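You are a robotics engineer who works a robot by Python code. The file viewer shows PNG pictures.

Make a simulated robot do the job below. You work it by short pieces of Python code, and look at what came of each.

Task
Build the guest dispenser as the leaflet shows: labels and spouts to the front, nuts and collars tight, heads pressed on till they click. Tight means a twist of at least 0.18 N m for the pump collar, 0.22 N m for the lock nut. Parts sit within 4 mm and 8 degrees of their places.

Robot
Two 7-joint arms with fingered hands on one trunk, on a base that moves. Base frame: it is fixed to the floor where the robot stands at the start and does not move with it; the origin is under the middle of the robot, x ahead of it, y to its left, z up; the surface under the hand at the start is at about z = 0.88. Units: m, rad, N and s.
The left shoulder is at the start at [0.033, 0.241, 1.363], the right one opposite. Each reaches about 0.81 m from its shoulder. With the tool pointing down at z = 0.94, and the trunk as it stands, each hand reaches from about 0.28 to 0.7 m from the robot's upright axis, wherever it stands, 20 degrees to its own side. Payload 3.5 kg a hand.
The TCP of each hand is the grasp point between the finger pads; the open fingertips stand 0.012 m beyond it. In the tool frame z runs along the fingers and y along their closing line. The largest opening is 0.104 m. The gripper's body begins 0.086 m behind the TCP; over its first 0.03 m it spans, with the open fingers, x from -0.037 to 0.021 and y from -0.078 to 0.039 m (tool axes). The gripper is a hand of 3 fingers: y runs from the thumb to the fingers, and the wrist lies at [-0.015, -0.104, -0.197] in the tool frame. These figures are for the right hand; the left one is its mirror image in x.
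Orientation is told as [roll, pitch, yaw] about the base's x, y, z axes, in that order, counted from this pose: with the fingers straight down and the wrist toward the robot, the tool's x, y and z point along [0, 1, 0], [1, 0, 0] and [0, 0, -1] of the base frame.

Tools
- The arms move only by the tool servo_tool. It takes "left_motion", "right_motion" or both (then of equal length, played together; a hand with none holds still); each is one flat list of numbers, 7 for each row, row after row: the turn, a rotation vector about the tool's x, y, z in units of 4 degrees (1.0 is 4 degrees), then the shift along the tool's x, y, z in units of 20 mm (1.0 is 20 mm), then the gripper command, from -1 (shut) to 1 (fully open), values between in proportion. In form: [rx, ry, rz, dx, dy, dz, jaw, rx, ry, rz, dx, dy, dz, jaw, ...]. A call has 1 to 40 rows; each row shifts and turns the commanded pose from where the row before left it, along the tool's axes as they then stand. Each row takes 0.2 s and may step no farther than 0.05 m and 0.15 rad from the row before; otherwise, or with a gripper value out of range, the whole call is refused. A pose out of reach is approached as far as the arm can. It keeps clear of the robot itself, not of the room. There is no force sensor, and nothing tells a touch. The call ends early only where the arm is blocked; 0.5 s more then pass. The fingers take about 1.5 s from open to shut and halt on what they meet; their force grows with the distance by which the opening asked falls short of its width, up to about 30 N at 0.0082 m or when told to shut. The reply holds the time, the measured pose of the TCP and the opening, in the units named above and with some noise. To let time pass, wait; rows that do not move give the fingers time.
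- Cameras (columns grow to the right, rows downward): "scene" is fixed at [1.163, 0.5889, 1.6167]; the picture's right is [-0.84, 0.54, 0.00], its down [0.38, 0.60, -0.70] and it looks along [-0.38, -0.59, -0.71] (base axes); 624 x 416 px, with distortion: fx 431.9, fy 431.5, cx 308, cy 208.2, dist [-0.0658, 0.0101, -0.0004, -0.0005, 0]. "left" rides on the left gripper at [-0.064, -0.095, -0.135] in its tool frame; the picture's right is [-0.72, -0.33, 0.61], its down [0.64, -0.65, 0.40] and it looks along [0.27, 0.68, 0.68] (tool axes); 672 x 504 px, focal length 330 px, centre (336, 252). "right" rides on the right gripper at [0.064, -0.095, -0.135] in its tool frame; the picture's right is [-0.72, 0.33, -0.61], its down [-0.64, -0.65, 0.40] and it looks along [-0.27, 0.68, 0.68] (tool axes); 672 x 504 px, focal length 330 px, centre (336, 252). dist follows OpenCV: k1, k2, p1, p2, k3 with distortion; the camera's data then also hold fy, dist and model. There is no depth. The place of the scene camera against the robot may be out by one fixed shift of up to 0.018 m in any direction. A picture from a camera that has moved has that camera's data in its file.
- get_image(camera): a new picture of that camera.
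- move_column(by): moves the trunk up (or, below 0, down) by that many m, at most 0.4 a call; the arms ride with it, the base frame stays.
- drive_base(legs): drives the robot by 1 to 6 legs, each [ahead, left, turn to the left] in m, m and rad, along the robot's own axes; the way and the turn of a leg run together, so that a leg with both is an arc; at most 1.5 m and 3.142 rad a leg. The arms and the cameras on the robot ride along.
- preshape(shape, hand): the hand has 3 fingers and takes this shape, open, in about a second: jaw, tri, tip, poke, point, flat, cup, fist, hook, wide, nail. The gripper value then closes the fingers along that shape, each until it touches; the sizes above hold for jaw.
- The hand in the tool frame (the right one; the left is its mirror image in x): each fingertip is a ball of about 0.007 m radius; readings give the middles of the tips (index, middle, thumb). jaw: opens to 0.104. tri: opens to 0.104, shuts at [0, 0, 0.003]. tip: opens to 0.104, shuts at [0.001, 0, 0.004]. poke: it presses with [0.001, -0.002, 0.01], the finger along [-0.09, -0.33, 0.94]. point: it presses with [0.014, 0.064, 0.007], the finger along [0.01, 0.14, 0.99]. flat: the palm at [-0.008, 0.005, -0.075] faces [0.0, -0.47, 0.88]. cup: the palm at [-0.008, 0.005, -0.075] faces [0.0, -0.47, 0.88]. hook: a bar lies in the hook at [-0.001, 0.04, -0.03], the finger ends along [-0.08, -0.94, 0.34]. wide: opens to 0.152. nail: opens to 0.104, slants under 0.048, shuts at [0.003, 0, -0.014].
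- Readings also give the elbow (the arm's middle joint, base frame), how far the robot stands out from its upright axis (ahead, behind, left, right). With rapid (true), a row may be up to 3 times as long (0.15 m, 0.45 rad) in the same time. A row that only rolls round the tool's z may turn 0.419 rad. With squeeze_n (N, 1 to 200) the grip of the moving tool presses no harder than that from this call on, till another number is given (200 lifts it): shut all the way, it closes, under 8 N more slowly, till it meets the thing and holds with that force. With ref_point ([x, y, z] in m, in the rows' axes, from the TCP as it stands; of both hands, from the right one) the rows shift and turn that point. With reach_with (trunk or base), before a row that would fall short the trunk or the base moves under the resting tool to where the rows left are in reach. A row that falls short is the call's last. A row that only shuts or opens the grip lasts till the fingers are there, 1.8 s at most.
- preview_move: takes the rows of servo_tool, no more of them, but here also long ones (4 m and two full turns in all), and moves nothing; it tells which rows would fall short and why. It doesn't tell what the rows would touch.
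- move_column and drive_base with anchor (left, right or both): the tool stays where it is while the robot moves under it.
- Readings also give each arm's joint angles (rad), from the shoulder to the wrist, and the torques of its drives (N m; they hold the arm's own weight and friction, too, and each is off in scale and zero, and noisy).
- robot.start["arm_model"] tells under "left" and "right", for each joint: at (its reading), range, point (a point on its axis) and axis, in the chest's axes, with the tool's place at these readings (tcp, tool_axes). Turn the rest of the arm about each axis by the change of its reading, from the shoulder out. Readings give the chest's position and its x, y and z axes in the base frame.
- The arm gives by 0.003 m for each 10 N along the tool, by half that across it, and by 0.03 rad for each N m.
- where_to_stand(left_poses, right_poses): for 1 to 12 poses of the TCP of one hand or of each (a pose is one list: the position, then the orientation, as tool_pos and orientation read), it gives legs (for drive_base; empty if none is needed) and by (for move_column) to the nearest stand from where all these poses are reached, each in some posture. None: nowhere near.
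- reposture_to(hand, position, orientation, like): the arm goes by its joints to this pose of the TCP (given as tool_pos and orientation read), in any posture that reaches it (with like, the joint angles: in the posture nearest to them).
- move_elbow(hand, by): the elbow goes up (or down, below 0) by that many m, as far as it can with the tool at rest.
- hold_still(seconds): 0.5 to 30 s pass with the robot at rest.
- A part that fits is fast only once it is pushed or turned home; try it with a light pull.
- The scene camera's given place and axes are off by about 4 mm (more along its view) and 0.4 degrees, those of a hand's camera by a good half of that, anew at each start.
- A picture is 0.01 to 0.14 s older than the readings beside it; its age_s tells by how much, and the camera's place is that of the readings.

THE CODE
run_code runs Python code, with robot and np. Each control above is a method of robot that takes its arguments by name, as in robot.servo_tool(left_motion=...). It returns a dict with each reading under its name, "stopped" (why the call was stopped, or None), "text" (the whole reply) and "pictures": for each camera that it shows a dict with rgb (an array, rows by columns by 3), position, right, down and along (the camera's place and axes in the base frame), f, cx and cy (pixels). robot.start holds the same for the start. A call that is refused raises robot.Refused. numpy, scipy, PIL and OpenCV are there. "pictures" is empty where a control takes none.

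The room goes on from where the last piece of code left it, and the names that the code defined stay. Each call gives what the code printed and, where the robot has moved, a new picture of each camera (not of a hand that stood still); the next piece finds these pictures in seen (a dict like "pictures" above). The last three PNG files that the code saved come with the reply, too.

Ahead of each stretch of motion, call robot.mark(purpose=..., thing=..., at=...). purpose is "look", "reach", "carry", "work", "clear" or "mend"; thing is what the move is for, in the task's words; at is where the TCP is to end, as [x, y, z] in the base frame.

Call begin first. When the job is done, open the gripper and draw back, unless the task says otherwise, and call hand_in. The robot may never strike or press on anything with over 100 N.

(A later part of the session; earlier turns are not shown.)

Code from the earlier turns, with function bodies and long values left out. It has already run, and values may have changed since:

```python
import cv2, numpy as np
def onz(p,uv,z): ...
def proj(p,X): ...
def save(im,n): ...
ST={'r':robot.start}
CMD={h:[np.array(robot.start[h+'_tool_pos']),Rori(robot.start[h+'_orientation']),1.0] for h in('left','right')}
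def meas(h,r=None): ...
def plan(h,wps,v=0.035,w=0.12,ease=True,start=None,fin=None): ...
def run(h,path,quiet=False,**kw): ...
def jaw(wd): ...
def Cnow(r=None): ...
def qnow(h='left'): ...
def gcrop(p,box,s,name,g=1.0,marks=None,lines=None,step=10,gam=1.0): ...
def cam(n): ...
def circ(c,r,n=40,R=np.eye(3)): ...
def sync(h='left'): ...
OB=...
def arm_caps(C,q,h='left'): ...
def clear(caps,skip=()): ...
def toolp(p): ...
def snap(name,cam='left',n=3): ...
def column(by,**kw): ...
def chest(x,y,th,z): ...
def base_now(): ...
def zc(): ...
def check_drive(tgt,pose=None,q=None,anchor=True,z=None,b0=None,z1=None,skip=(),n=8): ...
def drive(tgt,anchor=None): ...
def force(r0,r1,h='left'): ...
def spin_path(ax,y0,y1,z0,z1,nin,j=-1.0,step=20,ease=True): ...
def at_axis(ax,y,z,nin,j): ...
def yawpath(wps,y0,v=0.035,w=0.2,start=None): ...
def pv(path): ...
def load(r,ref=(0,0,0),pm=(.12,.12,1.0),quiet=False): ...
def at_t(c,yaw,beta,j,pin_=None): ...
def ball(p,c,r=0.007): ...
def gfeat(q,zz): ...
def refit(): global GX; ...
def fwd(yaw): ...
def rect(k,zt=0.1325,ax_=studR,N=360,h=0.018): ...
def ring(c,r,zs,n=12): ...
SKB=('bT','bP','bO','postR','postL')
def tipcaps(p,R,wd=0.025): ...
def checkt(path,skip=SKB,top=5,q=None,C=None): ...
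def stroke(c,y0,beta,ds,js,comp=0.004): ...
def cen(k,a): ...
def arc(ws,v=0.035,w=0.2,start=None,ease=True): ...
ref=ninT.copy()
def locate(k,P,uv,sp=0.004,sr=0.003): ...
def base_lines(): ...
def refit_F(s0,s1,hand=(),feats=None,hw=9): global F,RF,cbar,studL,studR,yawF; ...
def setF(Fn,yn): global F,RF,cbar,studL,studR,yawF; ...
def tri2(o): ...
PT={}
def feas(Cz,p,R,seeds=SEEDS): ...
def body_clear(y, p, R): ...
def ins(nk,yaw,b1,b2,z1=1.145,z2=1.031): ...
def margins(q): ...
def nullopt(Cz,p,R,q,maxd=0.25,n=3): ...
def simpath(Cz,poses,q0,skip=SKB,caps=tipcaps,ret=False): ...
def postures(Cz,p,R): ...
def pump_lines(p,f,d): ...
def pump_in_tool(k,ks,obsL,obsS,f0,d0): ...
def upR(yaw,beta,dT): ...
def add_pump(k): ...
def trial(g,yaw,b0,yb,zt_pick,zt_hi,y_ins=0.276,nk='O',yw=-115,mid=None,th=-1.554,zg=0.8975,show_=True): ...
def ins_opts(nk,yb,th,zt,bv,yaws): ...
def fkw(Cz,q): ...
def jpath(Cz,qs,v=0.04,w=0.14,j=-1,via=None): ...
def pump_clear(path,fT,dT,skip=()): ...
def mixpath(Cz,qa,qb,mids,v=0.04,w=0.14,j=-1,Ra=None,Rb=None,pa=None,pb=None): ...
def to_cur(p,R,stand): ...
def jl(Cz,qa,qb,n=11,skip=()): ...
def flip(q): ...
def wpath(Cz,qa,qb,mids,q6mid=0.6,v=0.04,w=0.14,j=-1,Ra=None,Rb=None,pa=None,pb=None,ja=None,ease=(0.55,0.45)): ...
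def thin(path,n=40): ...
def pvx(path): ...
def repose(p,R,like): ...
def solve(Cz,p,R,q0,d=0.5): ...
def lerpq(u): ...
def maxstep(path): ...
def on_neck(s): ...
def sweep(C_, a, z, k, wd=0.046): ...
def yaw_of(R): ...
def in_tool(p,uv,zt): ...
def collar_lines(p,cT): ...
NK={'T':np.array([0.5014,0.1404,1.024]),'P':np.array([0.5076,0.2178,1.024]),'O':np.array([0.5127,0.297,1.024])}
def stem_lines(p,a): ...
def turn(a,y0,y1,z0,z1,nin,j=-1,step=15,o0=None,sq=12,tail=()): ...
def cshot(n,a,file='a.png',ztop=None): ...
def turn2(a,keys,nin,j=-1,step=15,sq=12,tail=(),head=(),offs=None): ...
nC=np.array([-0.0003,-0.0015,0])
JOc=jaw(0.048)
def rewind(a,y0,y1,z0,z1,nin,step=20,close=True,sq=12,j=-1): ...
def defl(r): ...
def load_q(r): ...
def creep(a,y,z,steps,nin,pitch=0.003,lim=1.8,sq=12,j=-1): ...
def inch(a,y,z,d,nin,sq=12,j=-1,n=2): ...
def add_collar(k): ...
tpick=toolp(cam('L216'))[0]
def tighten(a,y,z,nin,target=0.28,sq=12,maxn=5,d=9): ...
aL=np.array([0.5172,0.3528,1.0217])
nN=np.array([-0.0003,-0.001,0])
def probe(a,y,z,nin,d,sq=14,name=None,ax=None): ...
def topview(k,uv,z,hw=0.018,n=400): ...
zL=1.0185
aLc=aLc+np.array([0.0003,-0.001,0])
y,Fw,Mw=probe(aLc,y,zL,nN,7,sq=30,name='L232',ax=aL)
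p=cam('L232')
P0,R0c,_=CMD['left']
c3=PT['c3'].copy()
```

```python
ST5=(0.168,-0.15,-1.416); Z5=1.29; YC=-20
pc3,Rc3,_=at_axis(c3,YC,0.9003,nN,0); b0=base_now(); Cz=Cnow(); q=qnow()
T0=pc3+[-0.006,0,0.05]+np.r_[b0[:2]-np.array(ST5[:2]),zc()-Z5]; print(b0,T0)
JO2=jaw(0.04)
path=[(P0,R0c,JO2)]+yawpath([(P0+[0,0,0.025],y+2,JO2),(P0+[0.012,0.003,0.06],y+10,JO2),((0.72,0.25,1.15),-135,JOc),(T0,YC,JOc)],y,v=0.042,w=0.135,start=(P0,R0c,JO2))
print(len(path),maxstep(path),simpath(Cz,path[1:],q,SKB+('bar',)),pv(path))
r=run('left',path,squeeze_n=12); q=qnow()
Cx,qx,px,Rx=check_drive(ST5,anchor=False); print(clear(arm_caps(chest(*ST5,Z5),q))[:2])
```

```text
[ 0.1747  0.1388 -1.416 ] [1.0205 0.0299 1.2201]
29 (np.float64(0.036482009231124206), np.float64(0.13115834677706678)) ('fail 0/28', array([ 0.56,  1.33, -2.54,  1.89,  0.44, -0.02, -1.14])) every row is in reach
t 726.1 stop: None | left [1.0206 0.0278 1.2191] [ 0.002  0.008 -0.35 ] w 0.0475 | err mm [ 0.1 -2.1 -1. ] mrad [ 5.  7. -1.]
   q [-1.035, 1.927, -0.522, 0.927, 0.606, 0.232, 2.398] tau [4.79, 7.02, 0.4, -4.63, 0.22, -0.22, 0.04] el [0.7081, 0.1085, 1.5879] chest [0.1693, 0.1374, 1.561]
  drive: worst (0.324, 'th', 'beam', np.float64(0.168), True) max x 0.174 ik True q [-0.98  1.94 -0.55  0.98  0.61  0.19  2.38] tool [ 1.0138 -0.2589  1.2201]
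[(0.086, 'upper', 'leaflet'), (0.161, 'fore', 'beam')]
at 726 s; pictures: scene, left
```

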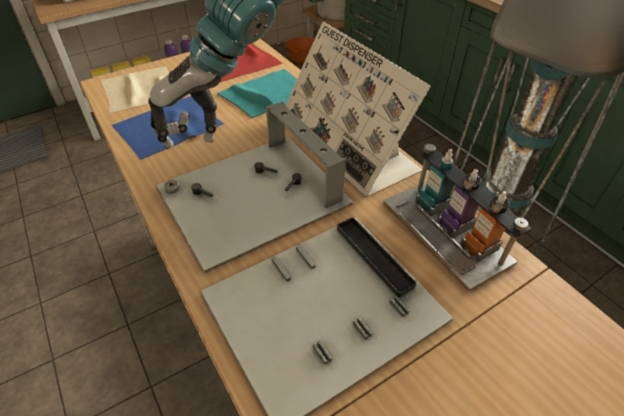

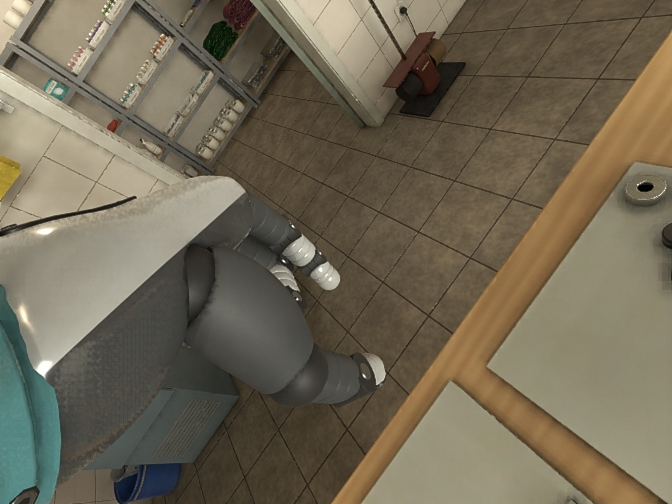

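```python
snap('S105','scene',4)
robot.mark(purpose='reach',thing='third collar',at=[float(x) for x in pc3])
r=drive(ST5); print(clear(arm_caps(chest(*base_now(),Z5),qnow()))[:2])
r=column(Z5-zc()); sync()
snap('L233','left',4); p=cam('L233')
gcrop(p,(320,250,480,390),6,'a.png',step=5,lines=[circ(np.r_[c3[:2],0.9035],0.017),circ(np.r_[c3[:2],0.9035],0.007)])
gcrop(cam('S105'),(410,130,540,250),7.5,'b.png',step=5,marks=[NK[k]+[0,0,0.031] for k in 'TPO'])
```

```text
base [0.1611, -0.1481, -1.415]
t 728.2 stop: None | left [ 1.0153 -0.2538  1.2193] [ 0.002  0.008 -0.35 ] w 0.0475 | err mm [0. 0. 0.] mrad [0. 0. 0.]
   q [-1.035, 1.923, -0.522, 0.925, 0.606, 0.232, 2.393] tau [5.68, 7.58, 0.55, -4.44, 0.14, -0.24, 0.04] el [0.7027, -0.1784, 1.584] chest [0.1627, -0.1471, 1.5619]
[(0.086, 'upper', 'leaflet'), (0.156, 'fore', 'beam')]
t 732.1 stop: None | left [ 1.0152 -0.2568  0.9479] [ 0.002  0.008 -0.352] w 0.0475 | err mm [-0.1 -3.   0.5] mrad [-0. -0. -2.]
   q [-0.791, 1.895, -0.674, 0.991, 0.717, 0.218, 2.224] tau [3.73, 9.25, 0.48, -4.37, 0.12, -0.28, 0.1] el [0.7086, -0.1833, 1.3232] chest [0.1666, -0.1744, 1.2888]
   chest axes [[0.1543, -0.9855, -0.0704], [0.988, 0.1547, 0.0], [0.0109, -0.0696, 0.9975]] right [-0.1212, -0.6611, 1.1222]
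at 732 s; pictures: scene, right, left, a.png, b.png
```

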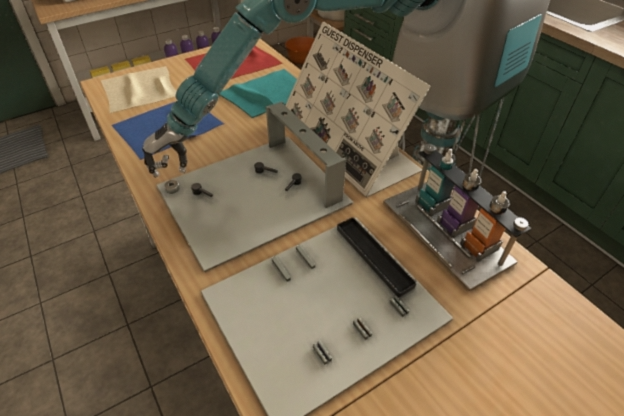

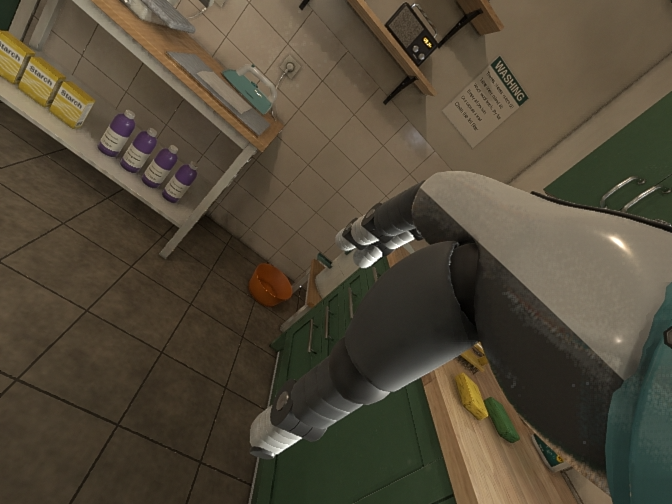

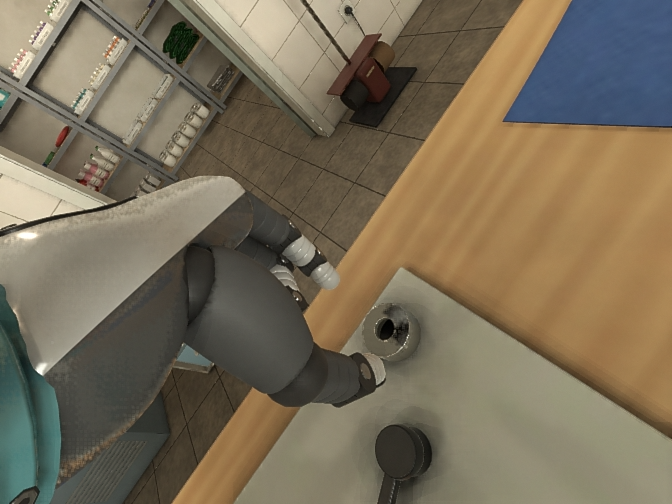

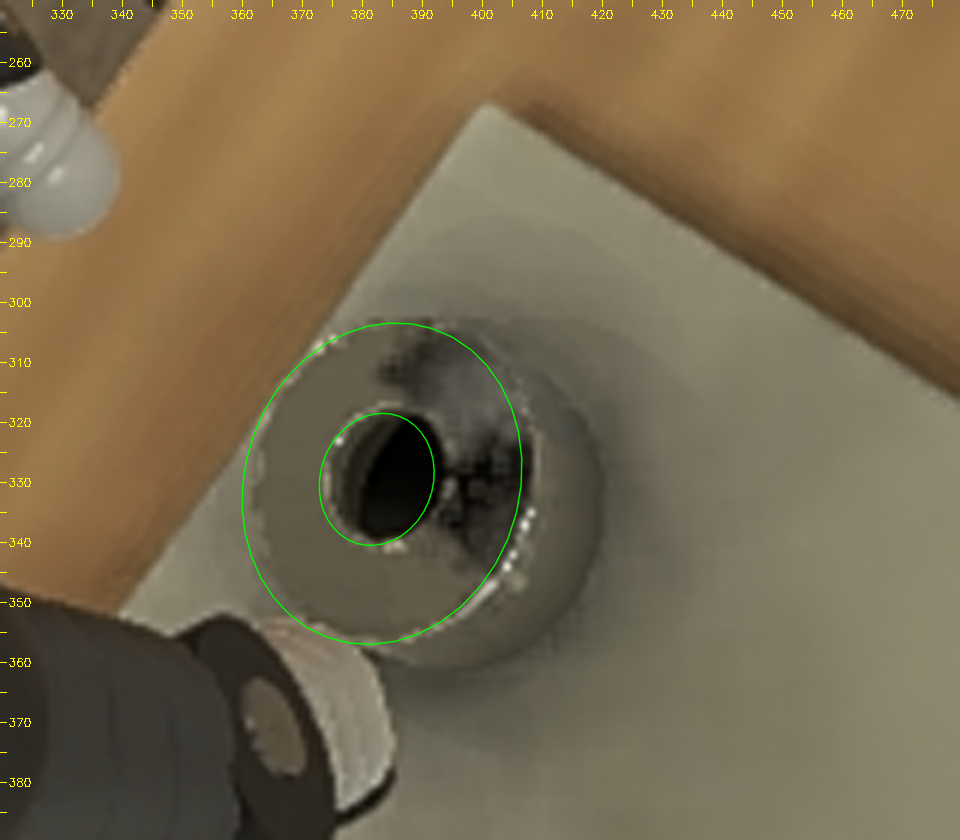

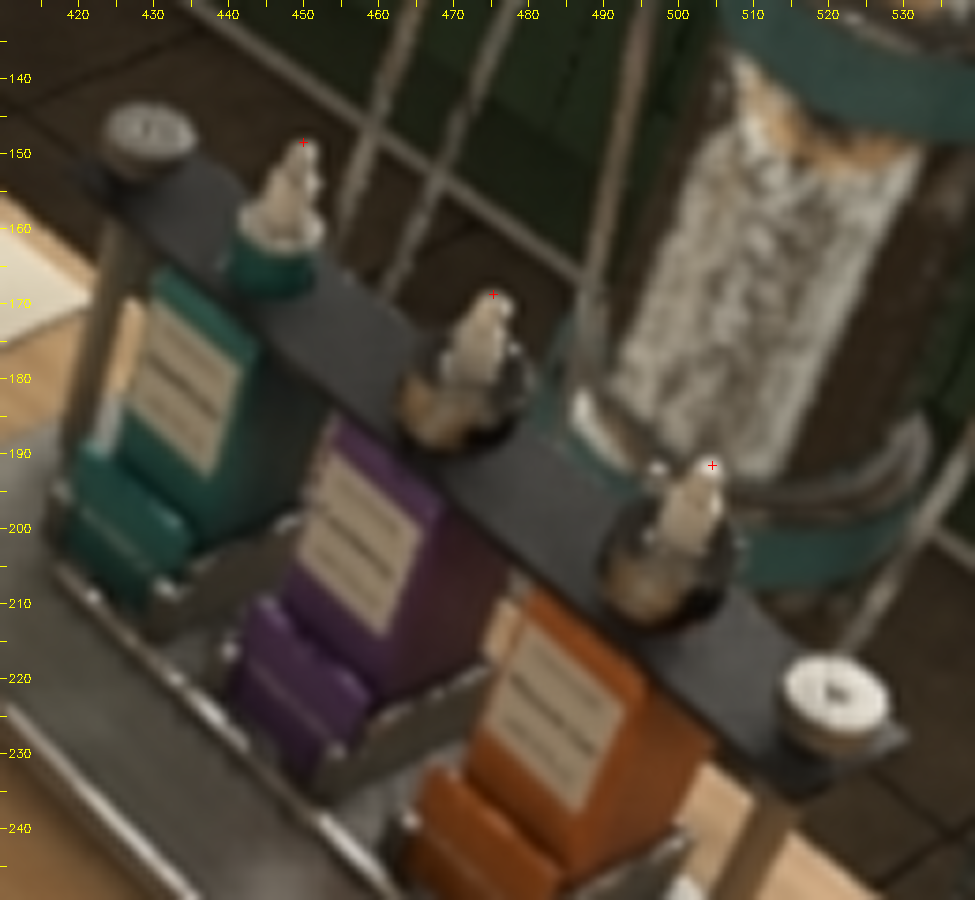

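```python
cc=onz(p,(384.3,328.8),0.9035); print(cc)
pc3,Rc3,_=at_axis(cc,YC,0.8997,nN,0)
path=plan('left',[(pc3+[0,0,0.018],Rc3,jaw(0.048)),(pc3,Rc3,jaw(0.046))],v=0.016)+[(pc3,Rc3,jaw(0.042)),(pc3,Rc3,-1)]
tx=pv(path); print(tx); assert 'every row' in tx
r=run('left',path,squeeze_n=12); print(r['left_fingertips'])
snap('L234','left',3); p=cam('L234'); tpick=toolp(p)[0]; print(tpick)
gcrop(p,(300,270,400,360),9,'a.png',step=5,lines=collar_lines(p,np.array([0,-0.001,-0.003])))
```

```text
[ 1.0177 -0.2599  0.9035]
left hand would fall short: row 5 (row 5: joint 1, 7 at its end (1 is at the shoulder); short by 0.006 m and 0.0 rad; another posture of the arm reaches the last pose; wi
Traceback (most recent call last):
  File "code364", line 5, in <module>
    tx=pv(path); print(tx); assert 'every row' in tx
                                   ^^^^^^^^^^^^^^^^^
AssertionError
at 732 s; pictures: scene
```

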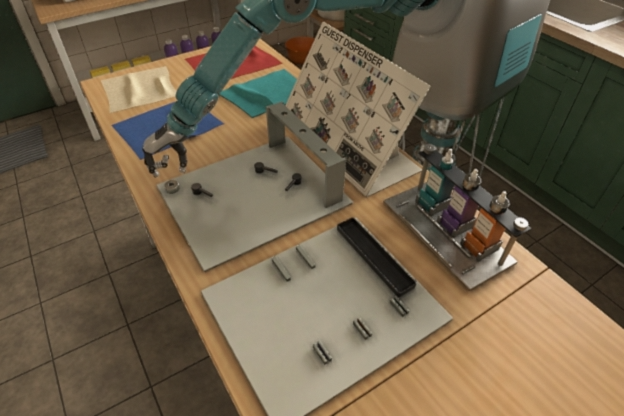

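```python
Cz=Cnow(); q=qnow()
for yw in(-25,-30,-35,-40,-10,0):
    pc3,Rc3,_=at_axis(cc,yw,0.8997,nN,0)
    path=plan('left',[(pc3+[0,0,0.018],Rc3,jaw(0.048)),(pc3,Rc3,jaw(0.046))],v=0.016)+[(pc3,Rc3,jaw(0.042)),(pc3,Rc3,-1)]
    print(yw,len(path),pv(path),simpath(Cz,path,q)[::3])
```

```text
-25 7 left hand would fall short: row 4 (row 4: joint 1 at its end (1 is at the shoulder); short by 0.008 m and 0.0 rad; another posture of the arm reaches the last pose; with  ('fail 3/7',)
-30 7 left hand would fall short: row 4, 5 (row 4: joint 1 at its end (1 is at the shoulder); short by 0.011 m and 0.0 rad; another posture of the arm reaches the last pose; wi ('fail 3/7',)
-35 7 left hand would fall short: row 4, 5 (row 4: joint 1 at its end (1 is at the shoulder); short by 0.014 m and 0.017 rad; another posture of the arm reaches the last pose;  ((0.43, 1, 0), array([ 0.52,  1.48, -1.46,  0.65, -0.18,  0.39,  2.38]))
-40 8 every row is in reach ((0.45, 1, 0), array([ 0.46,  1.44, -1.39,  0.55, -0.09,  0.49,  2.22]))
-10 7 left hand would fall short: row 4 (row 4: joint 1 at its end (1 is at the shoulder); short by 0.009 m and 0.0 rad; another posture of the arm reaches the last pose; with  ('fail 3/7',)
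0 8 left hand would fall short: row 4, 5, 6 (row 4: joint 1, 7 at its end (1 is at the shoulder); short by 0.005 m and 0.035 rad; another posture of the arm reaches the last  ('fail 3/8',)
at 732 s; pictures: scene
```

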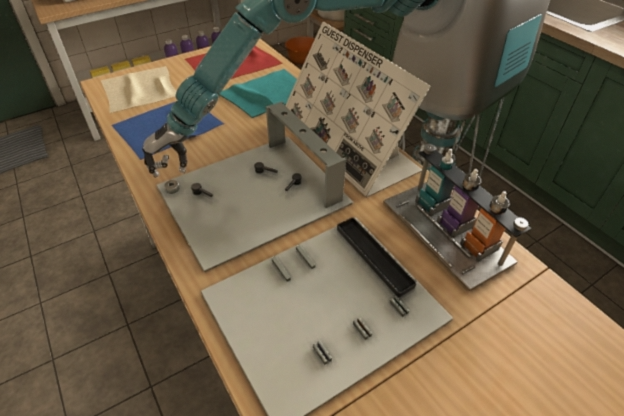

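```python
r=column(-0.027); sync()
Cz=Cnow(); q=qnow(); print(clear(arm_caps(Cz,q))[:2])
pc3,Rc3,_=at_axis(cc,YC,0.8997,nN,0)
path=plan('left',[(pc3+[0,0,0.012],Rc3,jaw(0.048)),(pc3,Rc3,jaw(0.046))],v=0.011)+[(pc3,Rc3,jaw(0.042)),(pc3,Rc3,-1)]
tx=pv(path); print(tx,simpath(Cz,path,q)); assert 'every row' in tx
r=run('left',path,squeeze_n=12); print(r['left_fingertips'])
snap('L234','left',3); p=cam('L234'); tpick=toolp(p)[0]; print(tpick)
gcrop(p,(300,270,400,360),9,'a.png',step=5,lines=collar_lines(p,np.array([0,-0.001,-0.003])))
```

```text
t 733.2 stop: None | left [ 1.0135 -0.2559  0.9219] [ 0.002  0.008 -0.35 ] w 0.0475 | err mm [-1.7  0.9  1. ] mrad [0. 0. 2.]
   q [-0.738, 1.888, -0.705, 1.004, 0.745, 0.216, 2.183] tau [3.54, 9.72, 0.53, -4.29, 0.1, -0.27, 0.08] el [0.71, -0.1874, 1.2975] chest [0.1666, -0.1787, 1.2627]
   chest axes [[0.1541, -0.9843, -0.0865], [0.988, 0.1547, 0.0], [0.0134, -0.0855, 0.9963]] right [-0.1219, -0.6587, 1.0951]
[(0.061, 'upper', 'leaflet'), (0.143, 'fore', 'beam')]
every row is in reach ((0.32, 1, 3), 'step 0.13', (0.056, 'upper', 'leaflet', 3), array([-0.84,  1.78, -0.46,  0.92,  0.23,  0.18,  2.56]))
t 735.4 stop: None | left [ 1.0196 -0.2614  0.8993] [ 0.    -0.003 -0.35 ] w 0.0337 | err mm [ 0.9 -1.4 -0.4] mrad [-1. -3. -1.]
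   q [-0.972, 1.84, -0.468, 0.909, 0.703, 0.215, 2.217] tau [3.07, 6.83, -0.16, -3.74, 0.12, -0.04, 0.09] el [0.7088, -0.1844, 1.2711] chest [0.1663, -0.1787, 1.2626]
[[0.0003, 0.0227, 0.0039], [0.009, -0.0025, -0.0546], [0.0, -0.0234, 0.0036]]
[ 1.0195 -0.2603  0.8998]
at 735 s; pictures: scene, right, left, a.png
```

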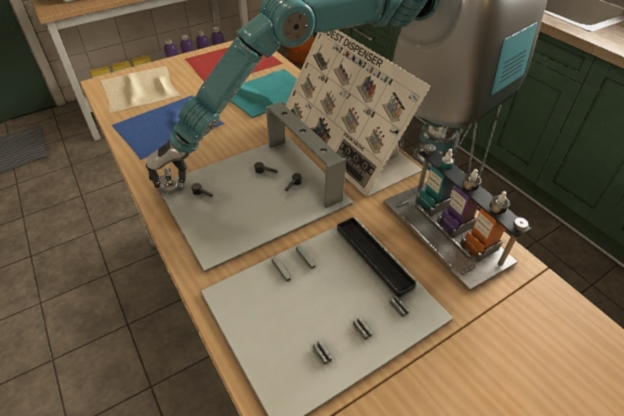

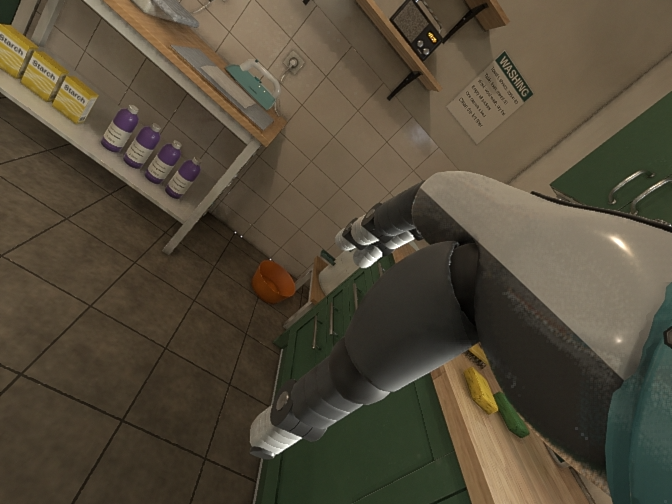

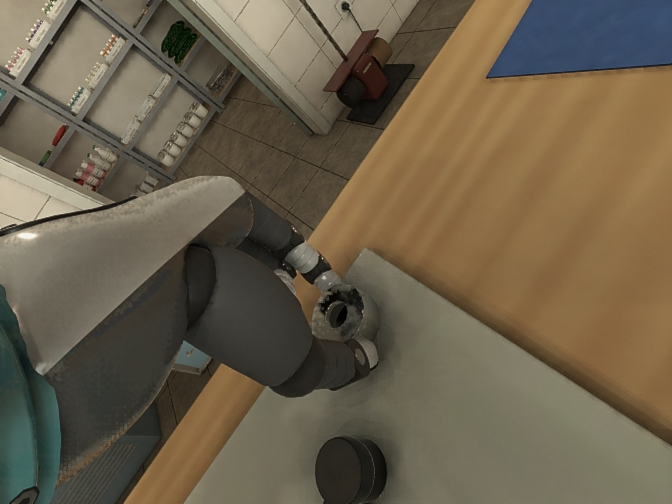

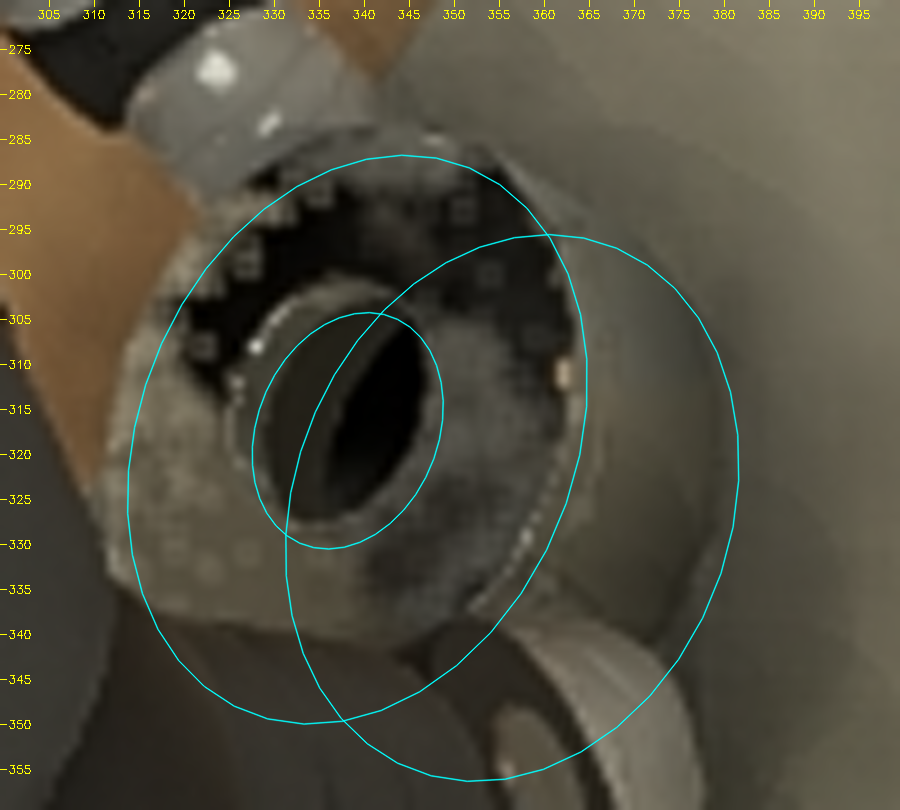

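```python
robot.mark(purpose='carry',thing='third collar to the teal pump',at=[0.501,0.14,1.07])
P0,R0c,_=CMD['left']
r=run('left',[(P0+[0,0,0.001],R0c,-1),(P0+[0,0,0.004],R0c,-1),(P0+[-0.001,0,0.012],R0c,-1)],squeeze_n=12); print(r['left_fingertips'])
snap('L235','left',3); p=cam('L235'); print(toolp(p)[0])
gcrop(p,(300,270,400,360),9,'a.png',step=5,lines=collar_lines(p,np.array([0,-0.001,-0.003])))
```

```text
t 736.5 stop: None | left [ 1.0186 -0.2601  0.9107] [ 0.    -0.001 -0.352] w 0.0323 | err mm [ 0.9 -0.1 -1. ] mrad [-0. -1. -3.]
   q [-0.86, 1.862, -0.583, 0.946, 0.721, 0.216, 2.208] tau [4.16, 9.34, 0.3, -4.19, 0.22, -0.11, 0.1] el [0.7067, -0.1888, 1.2851] chest [0.1666, -0.1787, 1.2626]
[[0.0003, 0.0227, 0.0039], [0.0089, -0.0026, -0.0579], [0.0, -0.0234, 0.0036]]
[ 1.0188 -0.2599  0.9107]
at 737 s; pictures: scene, left, a.png
```

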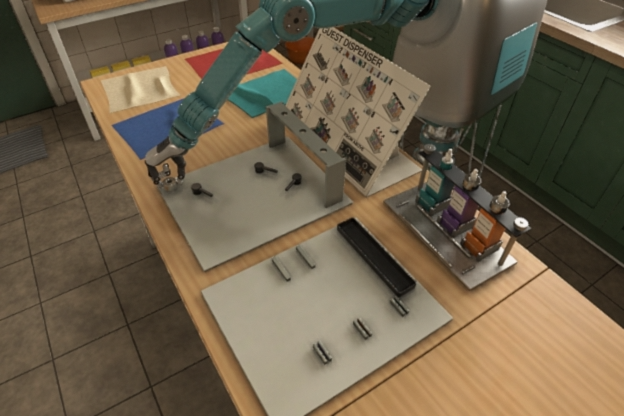

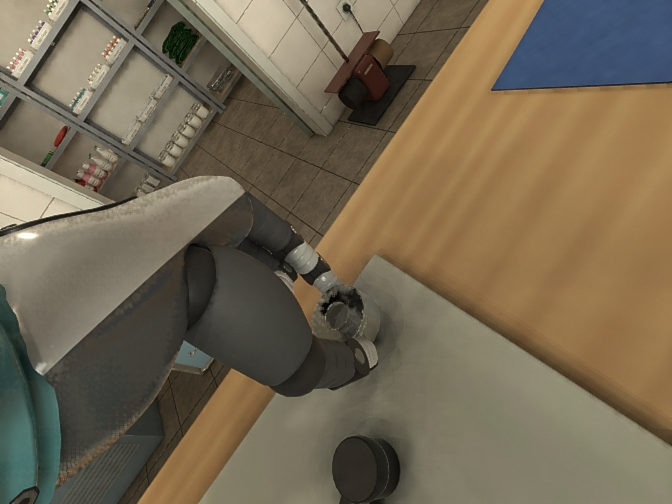

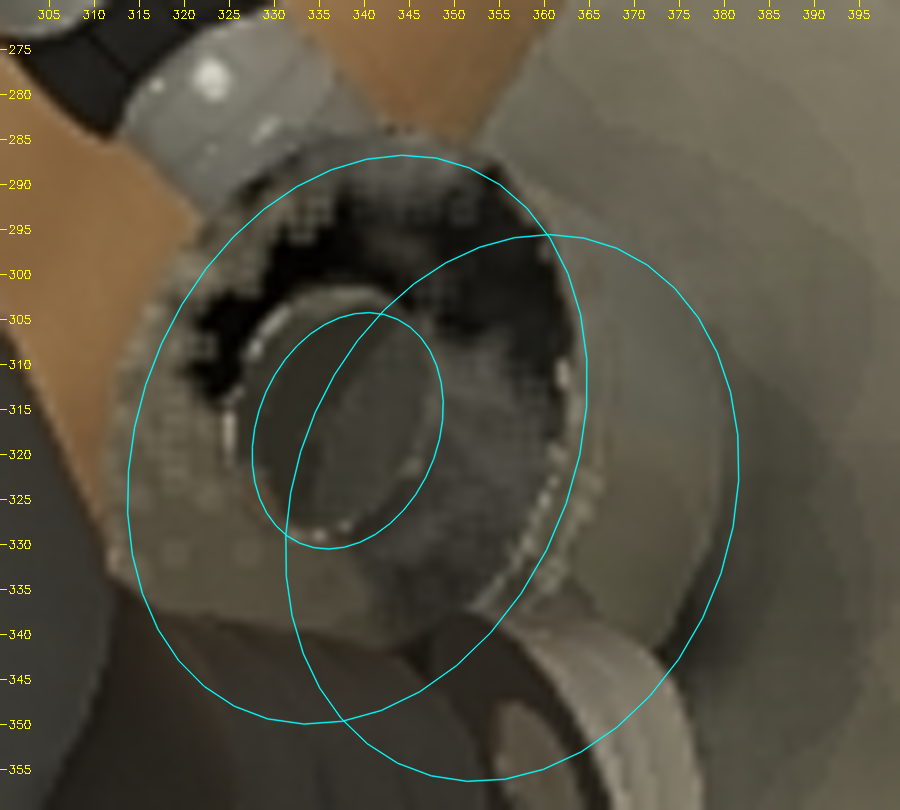

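```python
r=column(1.56-zc()); sync()
ST6=(0.168,0.065,-1.416); Cx,qx,px,Rx=check_drive(ST6,anchor=False)
r=drive(ST6); print(r['left_fingertips'])
snap('L236','left',4); p=cam('L236'); cT=in_tool(p,(336.3,315),-0.004); print(cT)
gcrop(p,(300,270,400,360),9,'a.png',step=5,lines=collar_lines(p,cT))
Cz=Cnow(); q=qnow(); aT=NK['T'].copy(); P0,R0c,_=CMD['left']; y0=yaw_of(R0c)
Y0=0; off=np.array([0.0015,0.0003,0]); hv,Rv,_=at_axis(aT+off,Y0,1.068,cT,-1)
path=yawpath([((0.80,0.09,1.15),-25,-1),((0.62,0.145,1.11),-15,-1),(hv+[0.014,0,0.012],Y0-2,-1),(hv,Y0,-1)],y0,v=0.04,w=0.125)
sp=spin_path(aT,Y0,-280,1.036,1.034,cT,step=20)
print(len(path),simpath(Cz,path,q),pvx(path+[at_axis(aT,Y0,1.036,cT,-1)]+sp))
for yw in(10,0,-240,-260,-270,-280,-290): print(yw,clear(tipcaps(*at_axis(aT,yw,1.027,nC,0)[:2],0.048),SKB+('nT','pT','bar'))[:2])
ims=[]
for k in('L206','L208','L209','L211','L212','L219'):
    pp=cam(k); u=proj(pp,np.r_[NK['T'][:2],1.047]); x0,y0_=min(int(u[0])-30,612),int(u[1])-30
    ims.append(gcrop(pp,(x0,y0_,x0+60,y0_+60),6,None,lines=stem_lines(pp,NK['T'])[:8]))
save(np.vstack([np.hstack(ims[:3]),np.hstack(ims[3:])]),'b.png')
```

```text
t 740.6 stop: None | left [ 1.018  -0.2603  1.2078] [ 0.    -0.001 -0.35 ] w 0.0323 | err mm [ 0.3 -0.3 -1.3] mrad [-0. -1. -1.]
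   q [-1.161, 1.902, -0.393, 0.864, 0.567, 0.234, 2.428] tau [5.6, 6.24, -0.12, -4.4, 0.21, -0.23, 0.13] el [0.7023, -0.1761, 1.5715] chest [0.1619, -0.1496, 1.5602]
   chest axes [[0.1547, -0.988, -0.0023], [0.988, 0.1547, 0.0], [0.0003, -0.0022, 1.0]] right [-0.1217, -0.6577, 1.3915]
  drive: worst (0.319, 'th', 'beam', np.float64(0.162), True) max x 0.168 ik True q [-1.12  1.83 -0.24  0.84 -0.05  0.22  2.87] tool [ 1.0248 -0.0481  1.2078]
base [0.1714, 0.0605, -1.415]
t 742.9 stop: None | left [ 1.0265 -0.0563  1.209 ] [ 0.001 -0.001 -0.355] w 0.0323 | err mm [0. 0. 0.] mrad [0. 0. 0.]
   q [-1.159, 1.904, -0.394, 0.864, 0.569, 0.234, 2.428] tau [5.37, 6.09, -0.01, -4.32, 0.17, -0.34, 0.13] el [0.7115, 0.0257, 1.5704] chest [0.1702, 0.0588, 1.5597]
[[0.0003, 0.0227, 0.0039], [0.0089, -0.0026, -0.0579], [-0.0003, -0.0222, 0.0035]]
[-0.0001 -0.     -0.004 ]
16 ('fail 10/16', array([ 0.74,  1.75, -2.54,  2.23, -0.58, -1.19,  2.97])) left hand would fall short: row 12, 13, 14, 15, 16, 17, 18, 19, 20, 28, 29, 30, 31, 32 (row 12: joint 3, 7 at its end (1 is at the shoulder); short by 0.039 m and 0.052 rad; another posture of the arm
10 [(0.046, 'cam', 'leaflet'), (0.049, 'midt', 'cP')]
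0 [(0.053, 'midt', 'cP'), (0.054, 'midt', 'pP')]
-240 [(0.026, 'idx2', 'cP'), (0.029, 'idx', 'pP')]
-260 [(0.016, 'idx', 'pP'), (0.017, 'idx2', 'cP')]
-270 [(0.014, 'idx', 'pP'), (0.015, 'idx2', 'cP')]
-280 [(0.016, 'idx', 'pP'), (0.016, 'idx2', 'cP')]
-290 [(0.018, 'idx2', 'cP'), (0.021, 'idx', 'pP')]
at 743 s; pictures: scene, right, left, a.png, b.png
```

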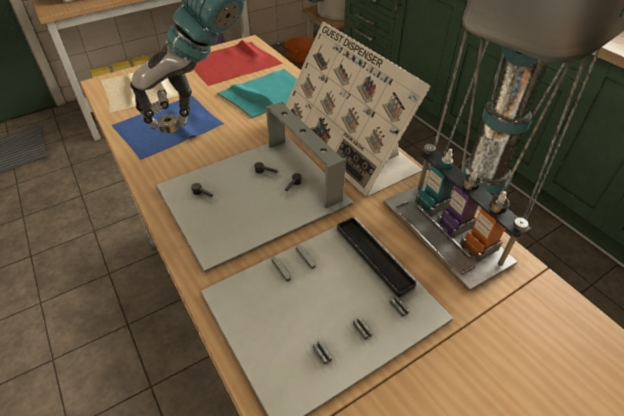

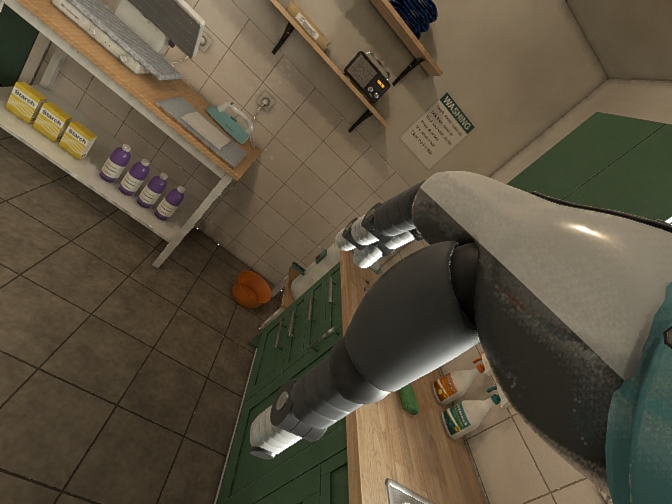

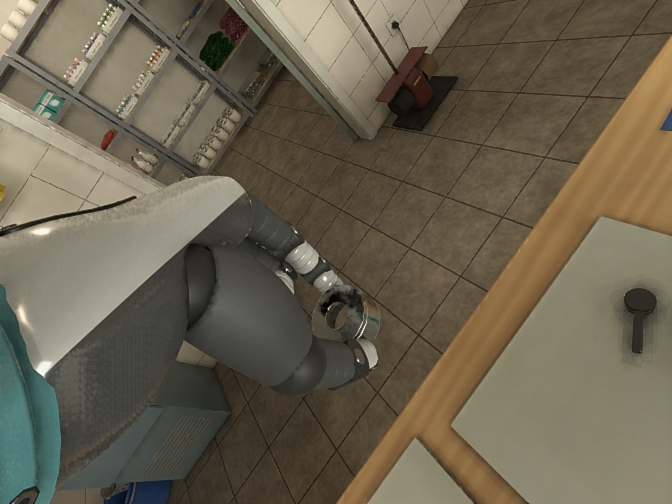

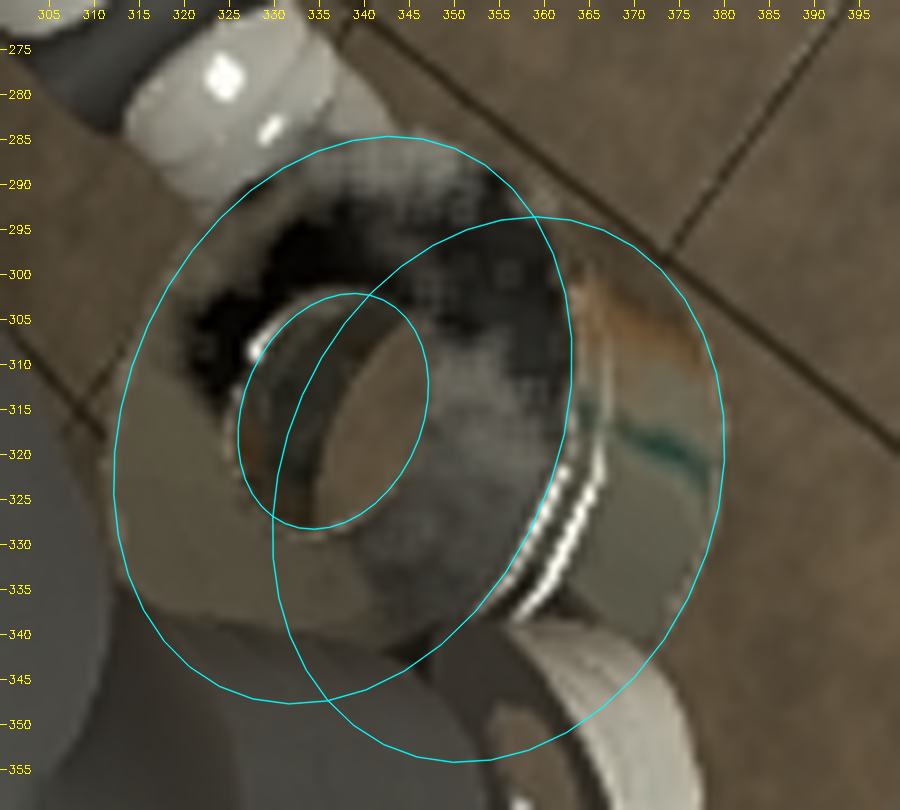

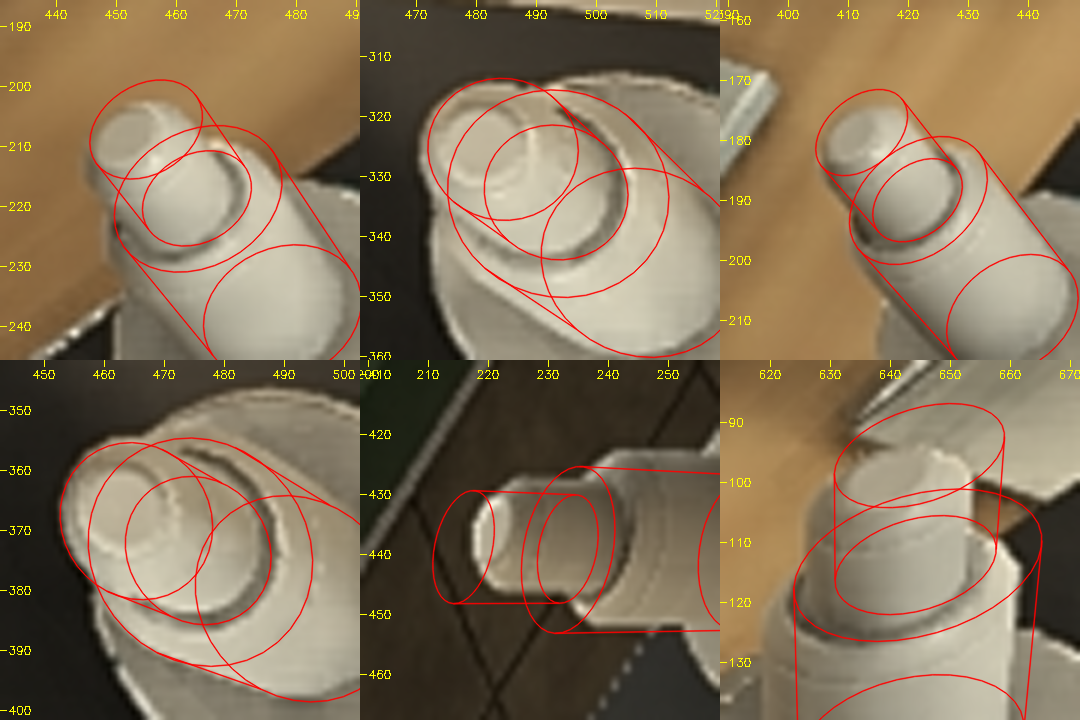

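```python
best_=None
for m1,m2 in (((( 0.83,0.03,1.16),-45),((0.64,0.10,1.115),-40)),(((0.83,0.03,1.16),-60),((0.64,0.10,1.115),-50)),(((0.83,-0.03,1.16),-50),((0.64,0.08,1.115),-40)),(((0.85,0.0,1.16),-70),((0.66,0.09,1.115),-60))):
    path=yawpath([(m1[0],m1[1],-1),(m2[0],m2[1],-1),(hv+[0.014,-0.004,0.012],Y0-5,-1),(hv,Y0,-1)],y0,v=0.04,w=0.125)
    tx=pvx(path+[at_axis(aT,Y0,1.036,cT,-1)]+sp); print(len(path),simpath(Cz,path,q),tx[:150])
    if 'every row' in tx and best_ is None: best_=path
```

```text
18 ((0.1, 4, 14), 'step 0.70', (0.025, 'idx2', 'pT', 17), array([-0.88,  0.92, -0.85,  2.24, -0.55, -1.69,  2.74])) left hand would fall short: row 30, 31, 32, 33, 34 (row 30: joint 3, 5 at its end (1 is at the shoulder); short by 0.002 m and 0.367 rad; another post
25 ((0.1, 4, 20), 'step 0.55', (0.025, 'idx2', 'pT', 24), array([-0.86,  0.93, -0.88,  2.24,  2.61,  1.7 , -0.38])) every row is in reach
18 ((0.09, 4, 14), 'step 0.65', (0.025, 'idx2', 'pT', 17), array([-0.89,  0.91, -0.84,  2.24, -0.55, -1.68,  2.74])) left hand would fall short: row 30, 31, 32, 33, 34 (row 30: joint 3, 5 at its end (1 is at the shoulder); short by 0.002 m and 0.367 rad; another post
30 ((0.11, 4, 25), 'step 0.45', (0.025, 'idx2', 'pT', 29), array([-0.86,  0.93, -0.87,  2.24,  2.6 ,  1.69, -0.39])) every row is in reach
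at 743 s; pictures: scene
```

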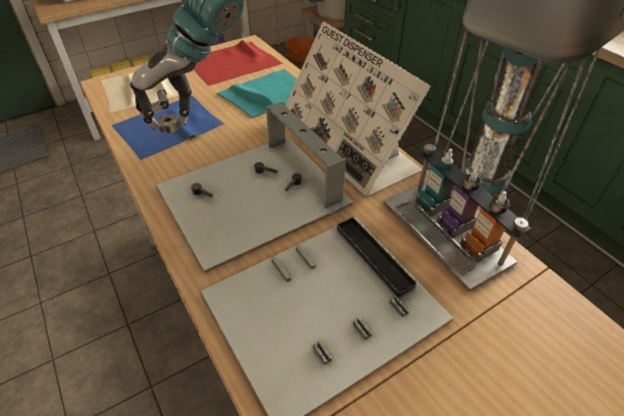

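```python
path=best_; print(maxstep(path),simpath(Cz,path,q,SKB+('pT','nT','bar','pP','cP','nP')),pv(path))
r=run('left',path,squeeze_n=12); print(r['left_fingertips'])
snap('L237','left',4); p=cam('L237'); t,R=toolp(p); print(t,t+R@cT-aT)
gcrop(p,(300,270,440,380),7,'a.png',step=5,lines=stem_lines(p,aT)+collar_lines(p,cT))
print(pvx([at_axis(aT,Y0,1.036,cT,-1)]+sp))
```

```text
(np.float64(0.03242658028572706), np.float64(0.14262531106804044)) ((0.1, 4, 20), 'step 0.55', (0.083, 'cam', 'leaflet', 24), array([-0.86,  0.93, -0.88,  2.24,  2.61,  1.7 , -0.38])) every row is in reach
t 748.4 stop: None | left [0.5035 0.1424 1.0667] [-0.003 -0.003 -0.003] w 0.0324 | err mm [ 0.6  1.6 -1.3] mrad [-3. -3. -3.]
   q [-0.162, 1.044, -1.698, 2.231, 2.855, 1.864, 0.017] tau [-2.45, 5.61, -1.13, 3.03, -0.14, 0.66, 0.12] el [0.6499, 0.1447, 1.3841] chest [0.1709, 0.0601, 1.559]
[[0.0003, 0.0227, 0.0039], [0.0089, -0.0026, -0.0579], [0.0005, -0.0222, 0.0025]]
[0.503  0.1433 1.0674] [0.0016 0.0028 0.0474]
every row is in reach
at 748 s; pictures: scene, left, a.png
```

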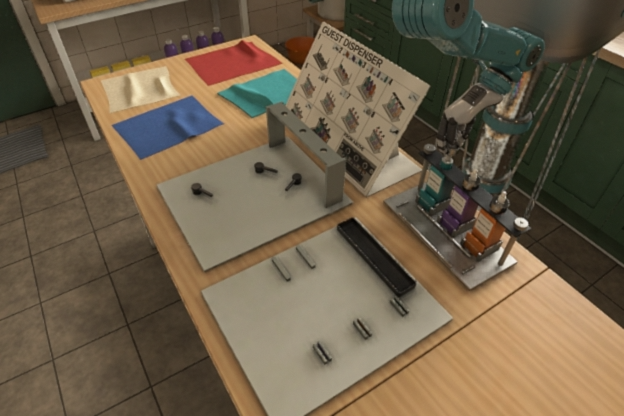

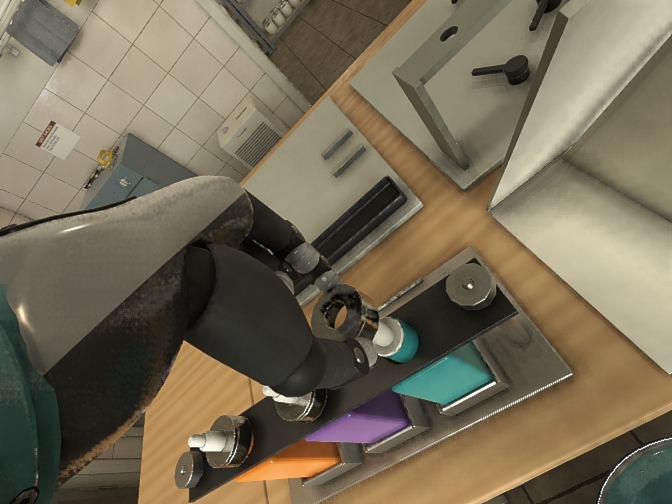

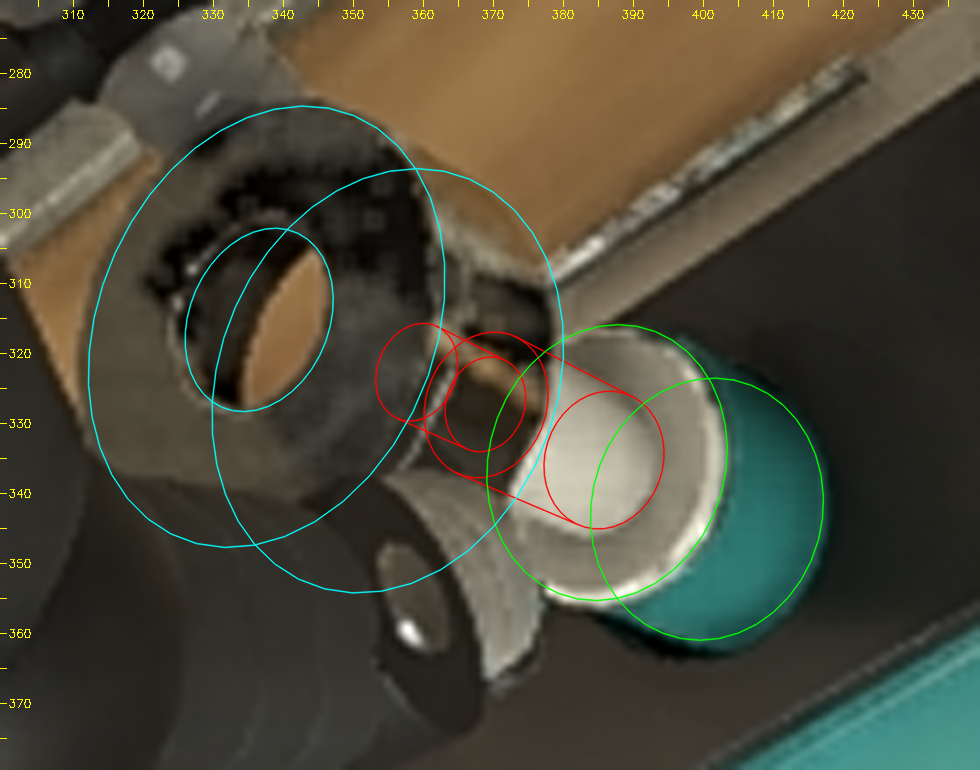

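```python
sT=onz(p,(385.7,336.2),1.026); e=sT-(t+R@cT); e[2]=0; print(sT,e*1e3)
off=off+e*0.85
robot.mark(purpose='carry',thing='third collar over the teal pump',at=[0.501,0.14,1.035])
r=run('left',[at_axis(aT+off,Y0,z_,cT,-1) for z_ in(1.068,1.064,1.058,1.052,1.049)],squeeze_n=12); print(r['left_fingertips'])
snap('L238','left',4); p=cam('L238'); t,R=toolp(p); print(t,t+R@cT-aT)
gcrop(p,(300,270,420,370),8,'a.png',step=5,lines=stem_lines(p,aT)[4:8]+collar_lines(p,cT)[:2])
```

```text
[0.5008 0.1407 1.026 ] [-2.2299 -2.4771  0.    ]
t 749.7 stop: None | left [0.5024 0.1399 1.0494] [-0.005 -0.001 -0.003] w 0.0324 | err mm [1.4 1.2 0.4] mrad [-5. -1. -3.]
   q [-0.222, 1.012, -1.606, 2.161, 2.847, 1.815, -0.023] tau [-2.61, 5.38, -1.1, 2.86, -0.15, 0.64, 0.05] el [0.644, 0.1571, 1.3787] chest [0.1709, 0.06, 1.5588]
[[0.0003, 0.0227, 0.0039], [0.0089, -0.0026, -0.0579], [0.0005, -0.0222, 0.0025]]
[0.5026 0.1405 1.0493] [0.0012 0.     0.0293]
at 750 s; pictures: scene, left, a.png
```

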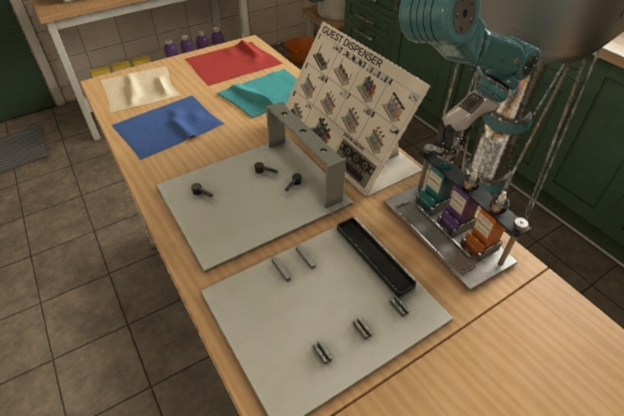

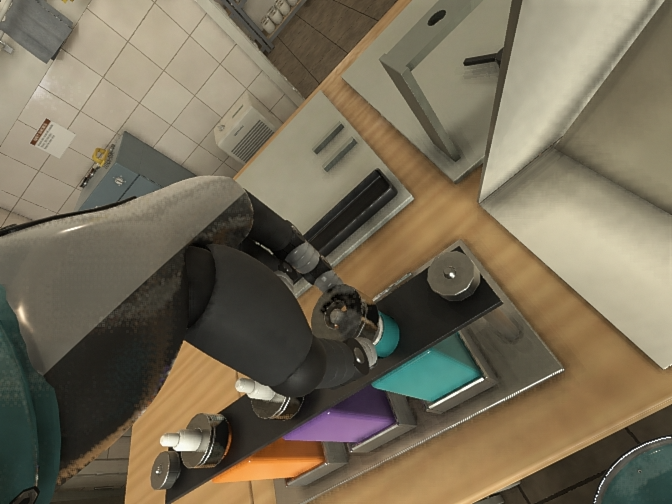

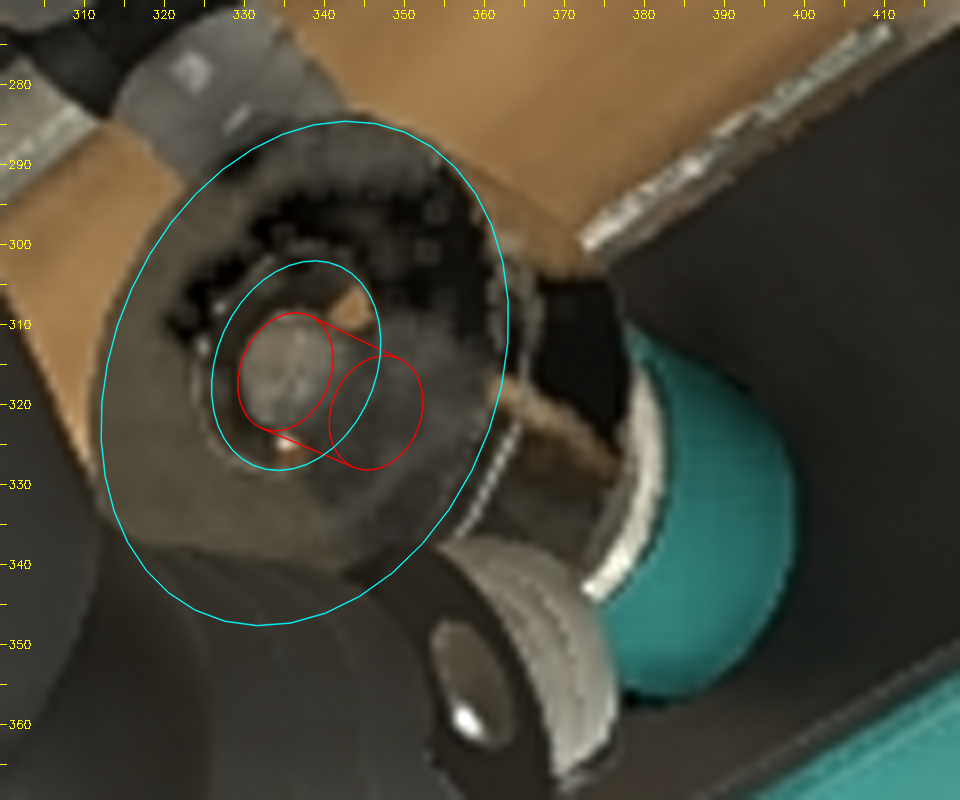

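```python
off=off+np.array([-0.0011,0,0]); aT=np.array([0.5012,0.1404,1.024]); off=off+NK['T']-aT
r0_=ST['r']
r=run('left',[at_axis(aT+off,Y0,z_,cT,-1) for z_ in(1.0455,1.041,1.037,1.0345,1.033)],squeeze_n=12); f=force(r0_,r); print(f,r['left_fingertips'])
snap('L239','left',3); p=cam('L239'); gcrop(p,(290,270,410,370),8,'b.png',step=5,lines=collar_lines(p,cT)[:2])
assert meas('left')[0][2]<1.037 and f[2]<12
robot.mark(purpose='work',thing='screw the collar on to the teal bottle',at=[float(aT[0]),float(aT[1]),1.027])
r=turn2(aT,[(0,1.0325),(-275,1.0298)],cT,offs=lambda y:off*max(0,1+y/60)); load(r,ref)
p=cshot('L240',aT,ztop=1.0365); print(clear(tipcaps(*meas('left'),0.048)+arm_caps(Cnow(),qnow()),[k for k in OB if k!='leaflet'])[:2])
```

```text
t 751.0 stop: None | left [0.501  0.1398 1.0308] [-0.003 -0.001 -0.004] w 0.0324 | err mm [ 1.1  1.1 -2.2] mrad [-3. -1. -4.]
   q [-0.354, 0.974, -1.431, 2.096, 2.798, 1.756, -0.103] tau [-3.27, 5.36, -1.13, 3.41, -0.16, 0.73, 0.08] el [0.6308, 0.1746, 1.3771] chest [0.1704, 0.0614, 1.5578]
[ 0.7 -0.2 -2.4] [[0.0003, 0.0227, 0.0039], [0.0089, -0.0026, -0.0579], [0.0005, -0.0222, 0.0025]]
t 755.9 stop: None | left [0.5034 0.1381 1.0282] [-0.001  0.005  1.483] w 0.0307 | err mm [ 2.3 -2.3 -1.6] mrad [-5. -1. -1.]
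   q [0.634, 1.1, -2.157, 2.089, -2.278, 1.082, 1.087] tau [1.16, 4.24, 0.17, 3.41, 0.55, 0.05, 0.02] el [0.6784, 0.0365, 1.4209] chest [0.1705, 0.061, 1.558]
   tips [[-0.0001, 0.0212, 0.0021], [0.0089, -0.0026, -0.0579], [0.0001, -0.0209, 0.0015]]
  load F [-2.2  0.9 -1.9] M [-0.   -0.04  0.  ] chi2 1.6 sdMz 0.07
   tcp [0.5033 0.1394 1.0287] axis in tool [ 2.2  0.8 -0. ]
[(0.013, 'wrist', 'leaflet'), (0.018, 'body', 'leaflet')]
at 756 s; pictures: scene, left, b.png, a.png
```

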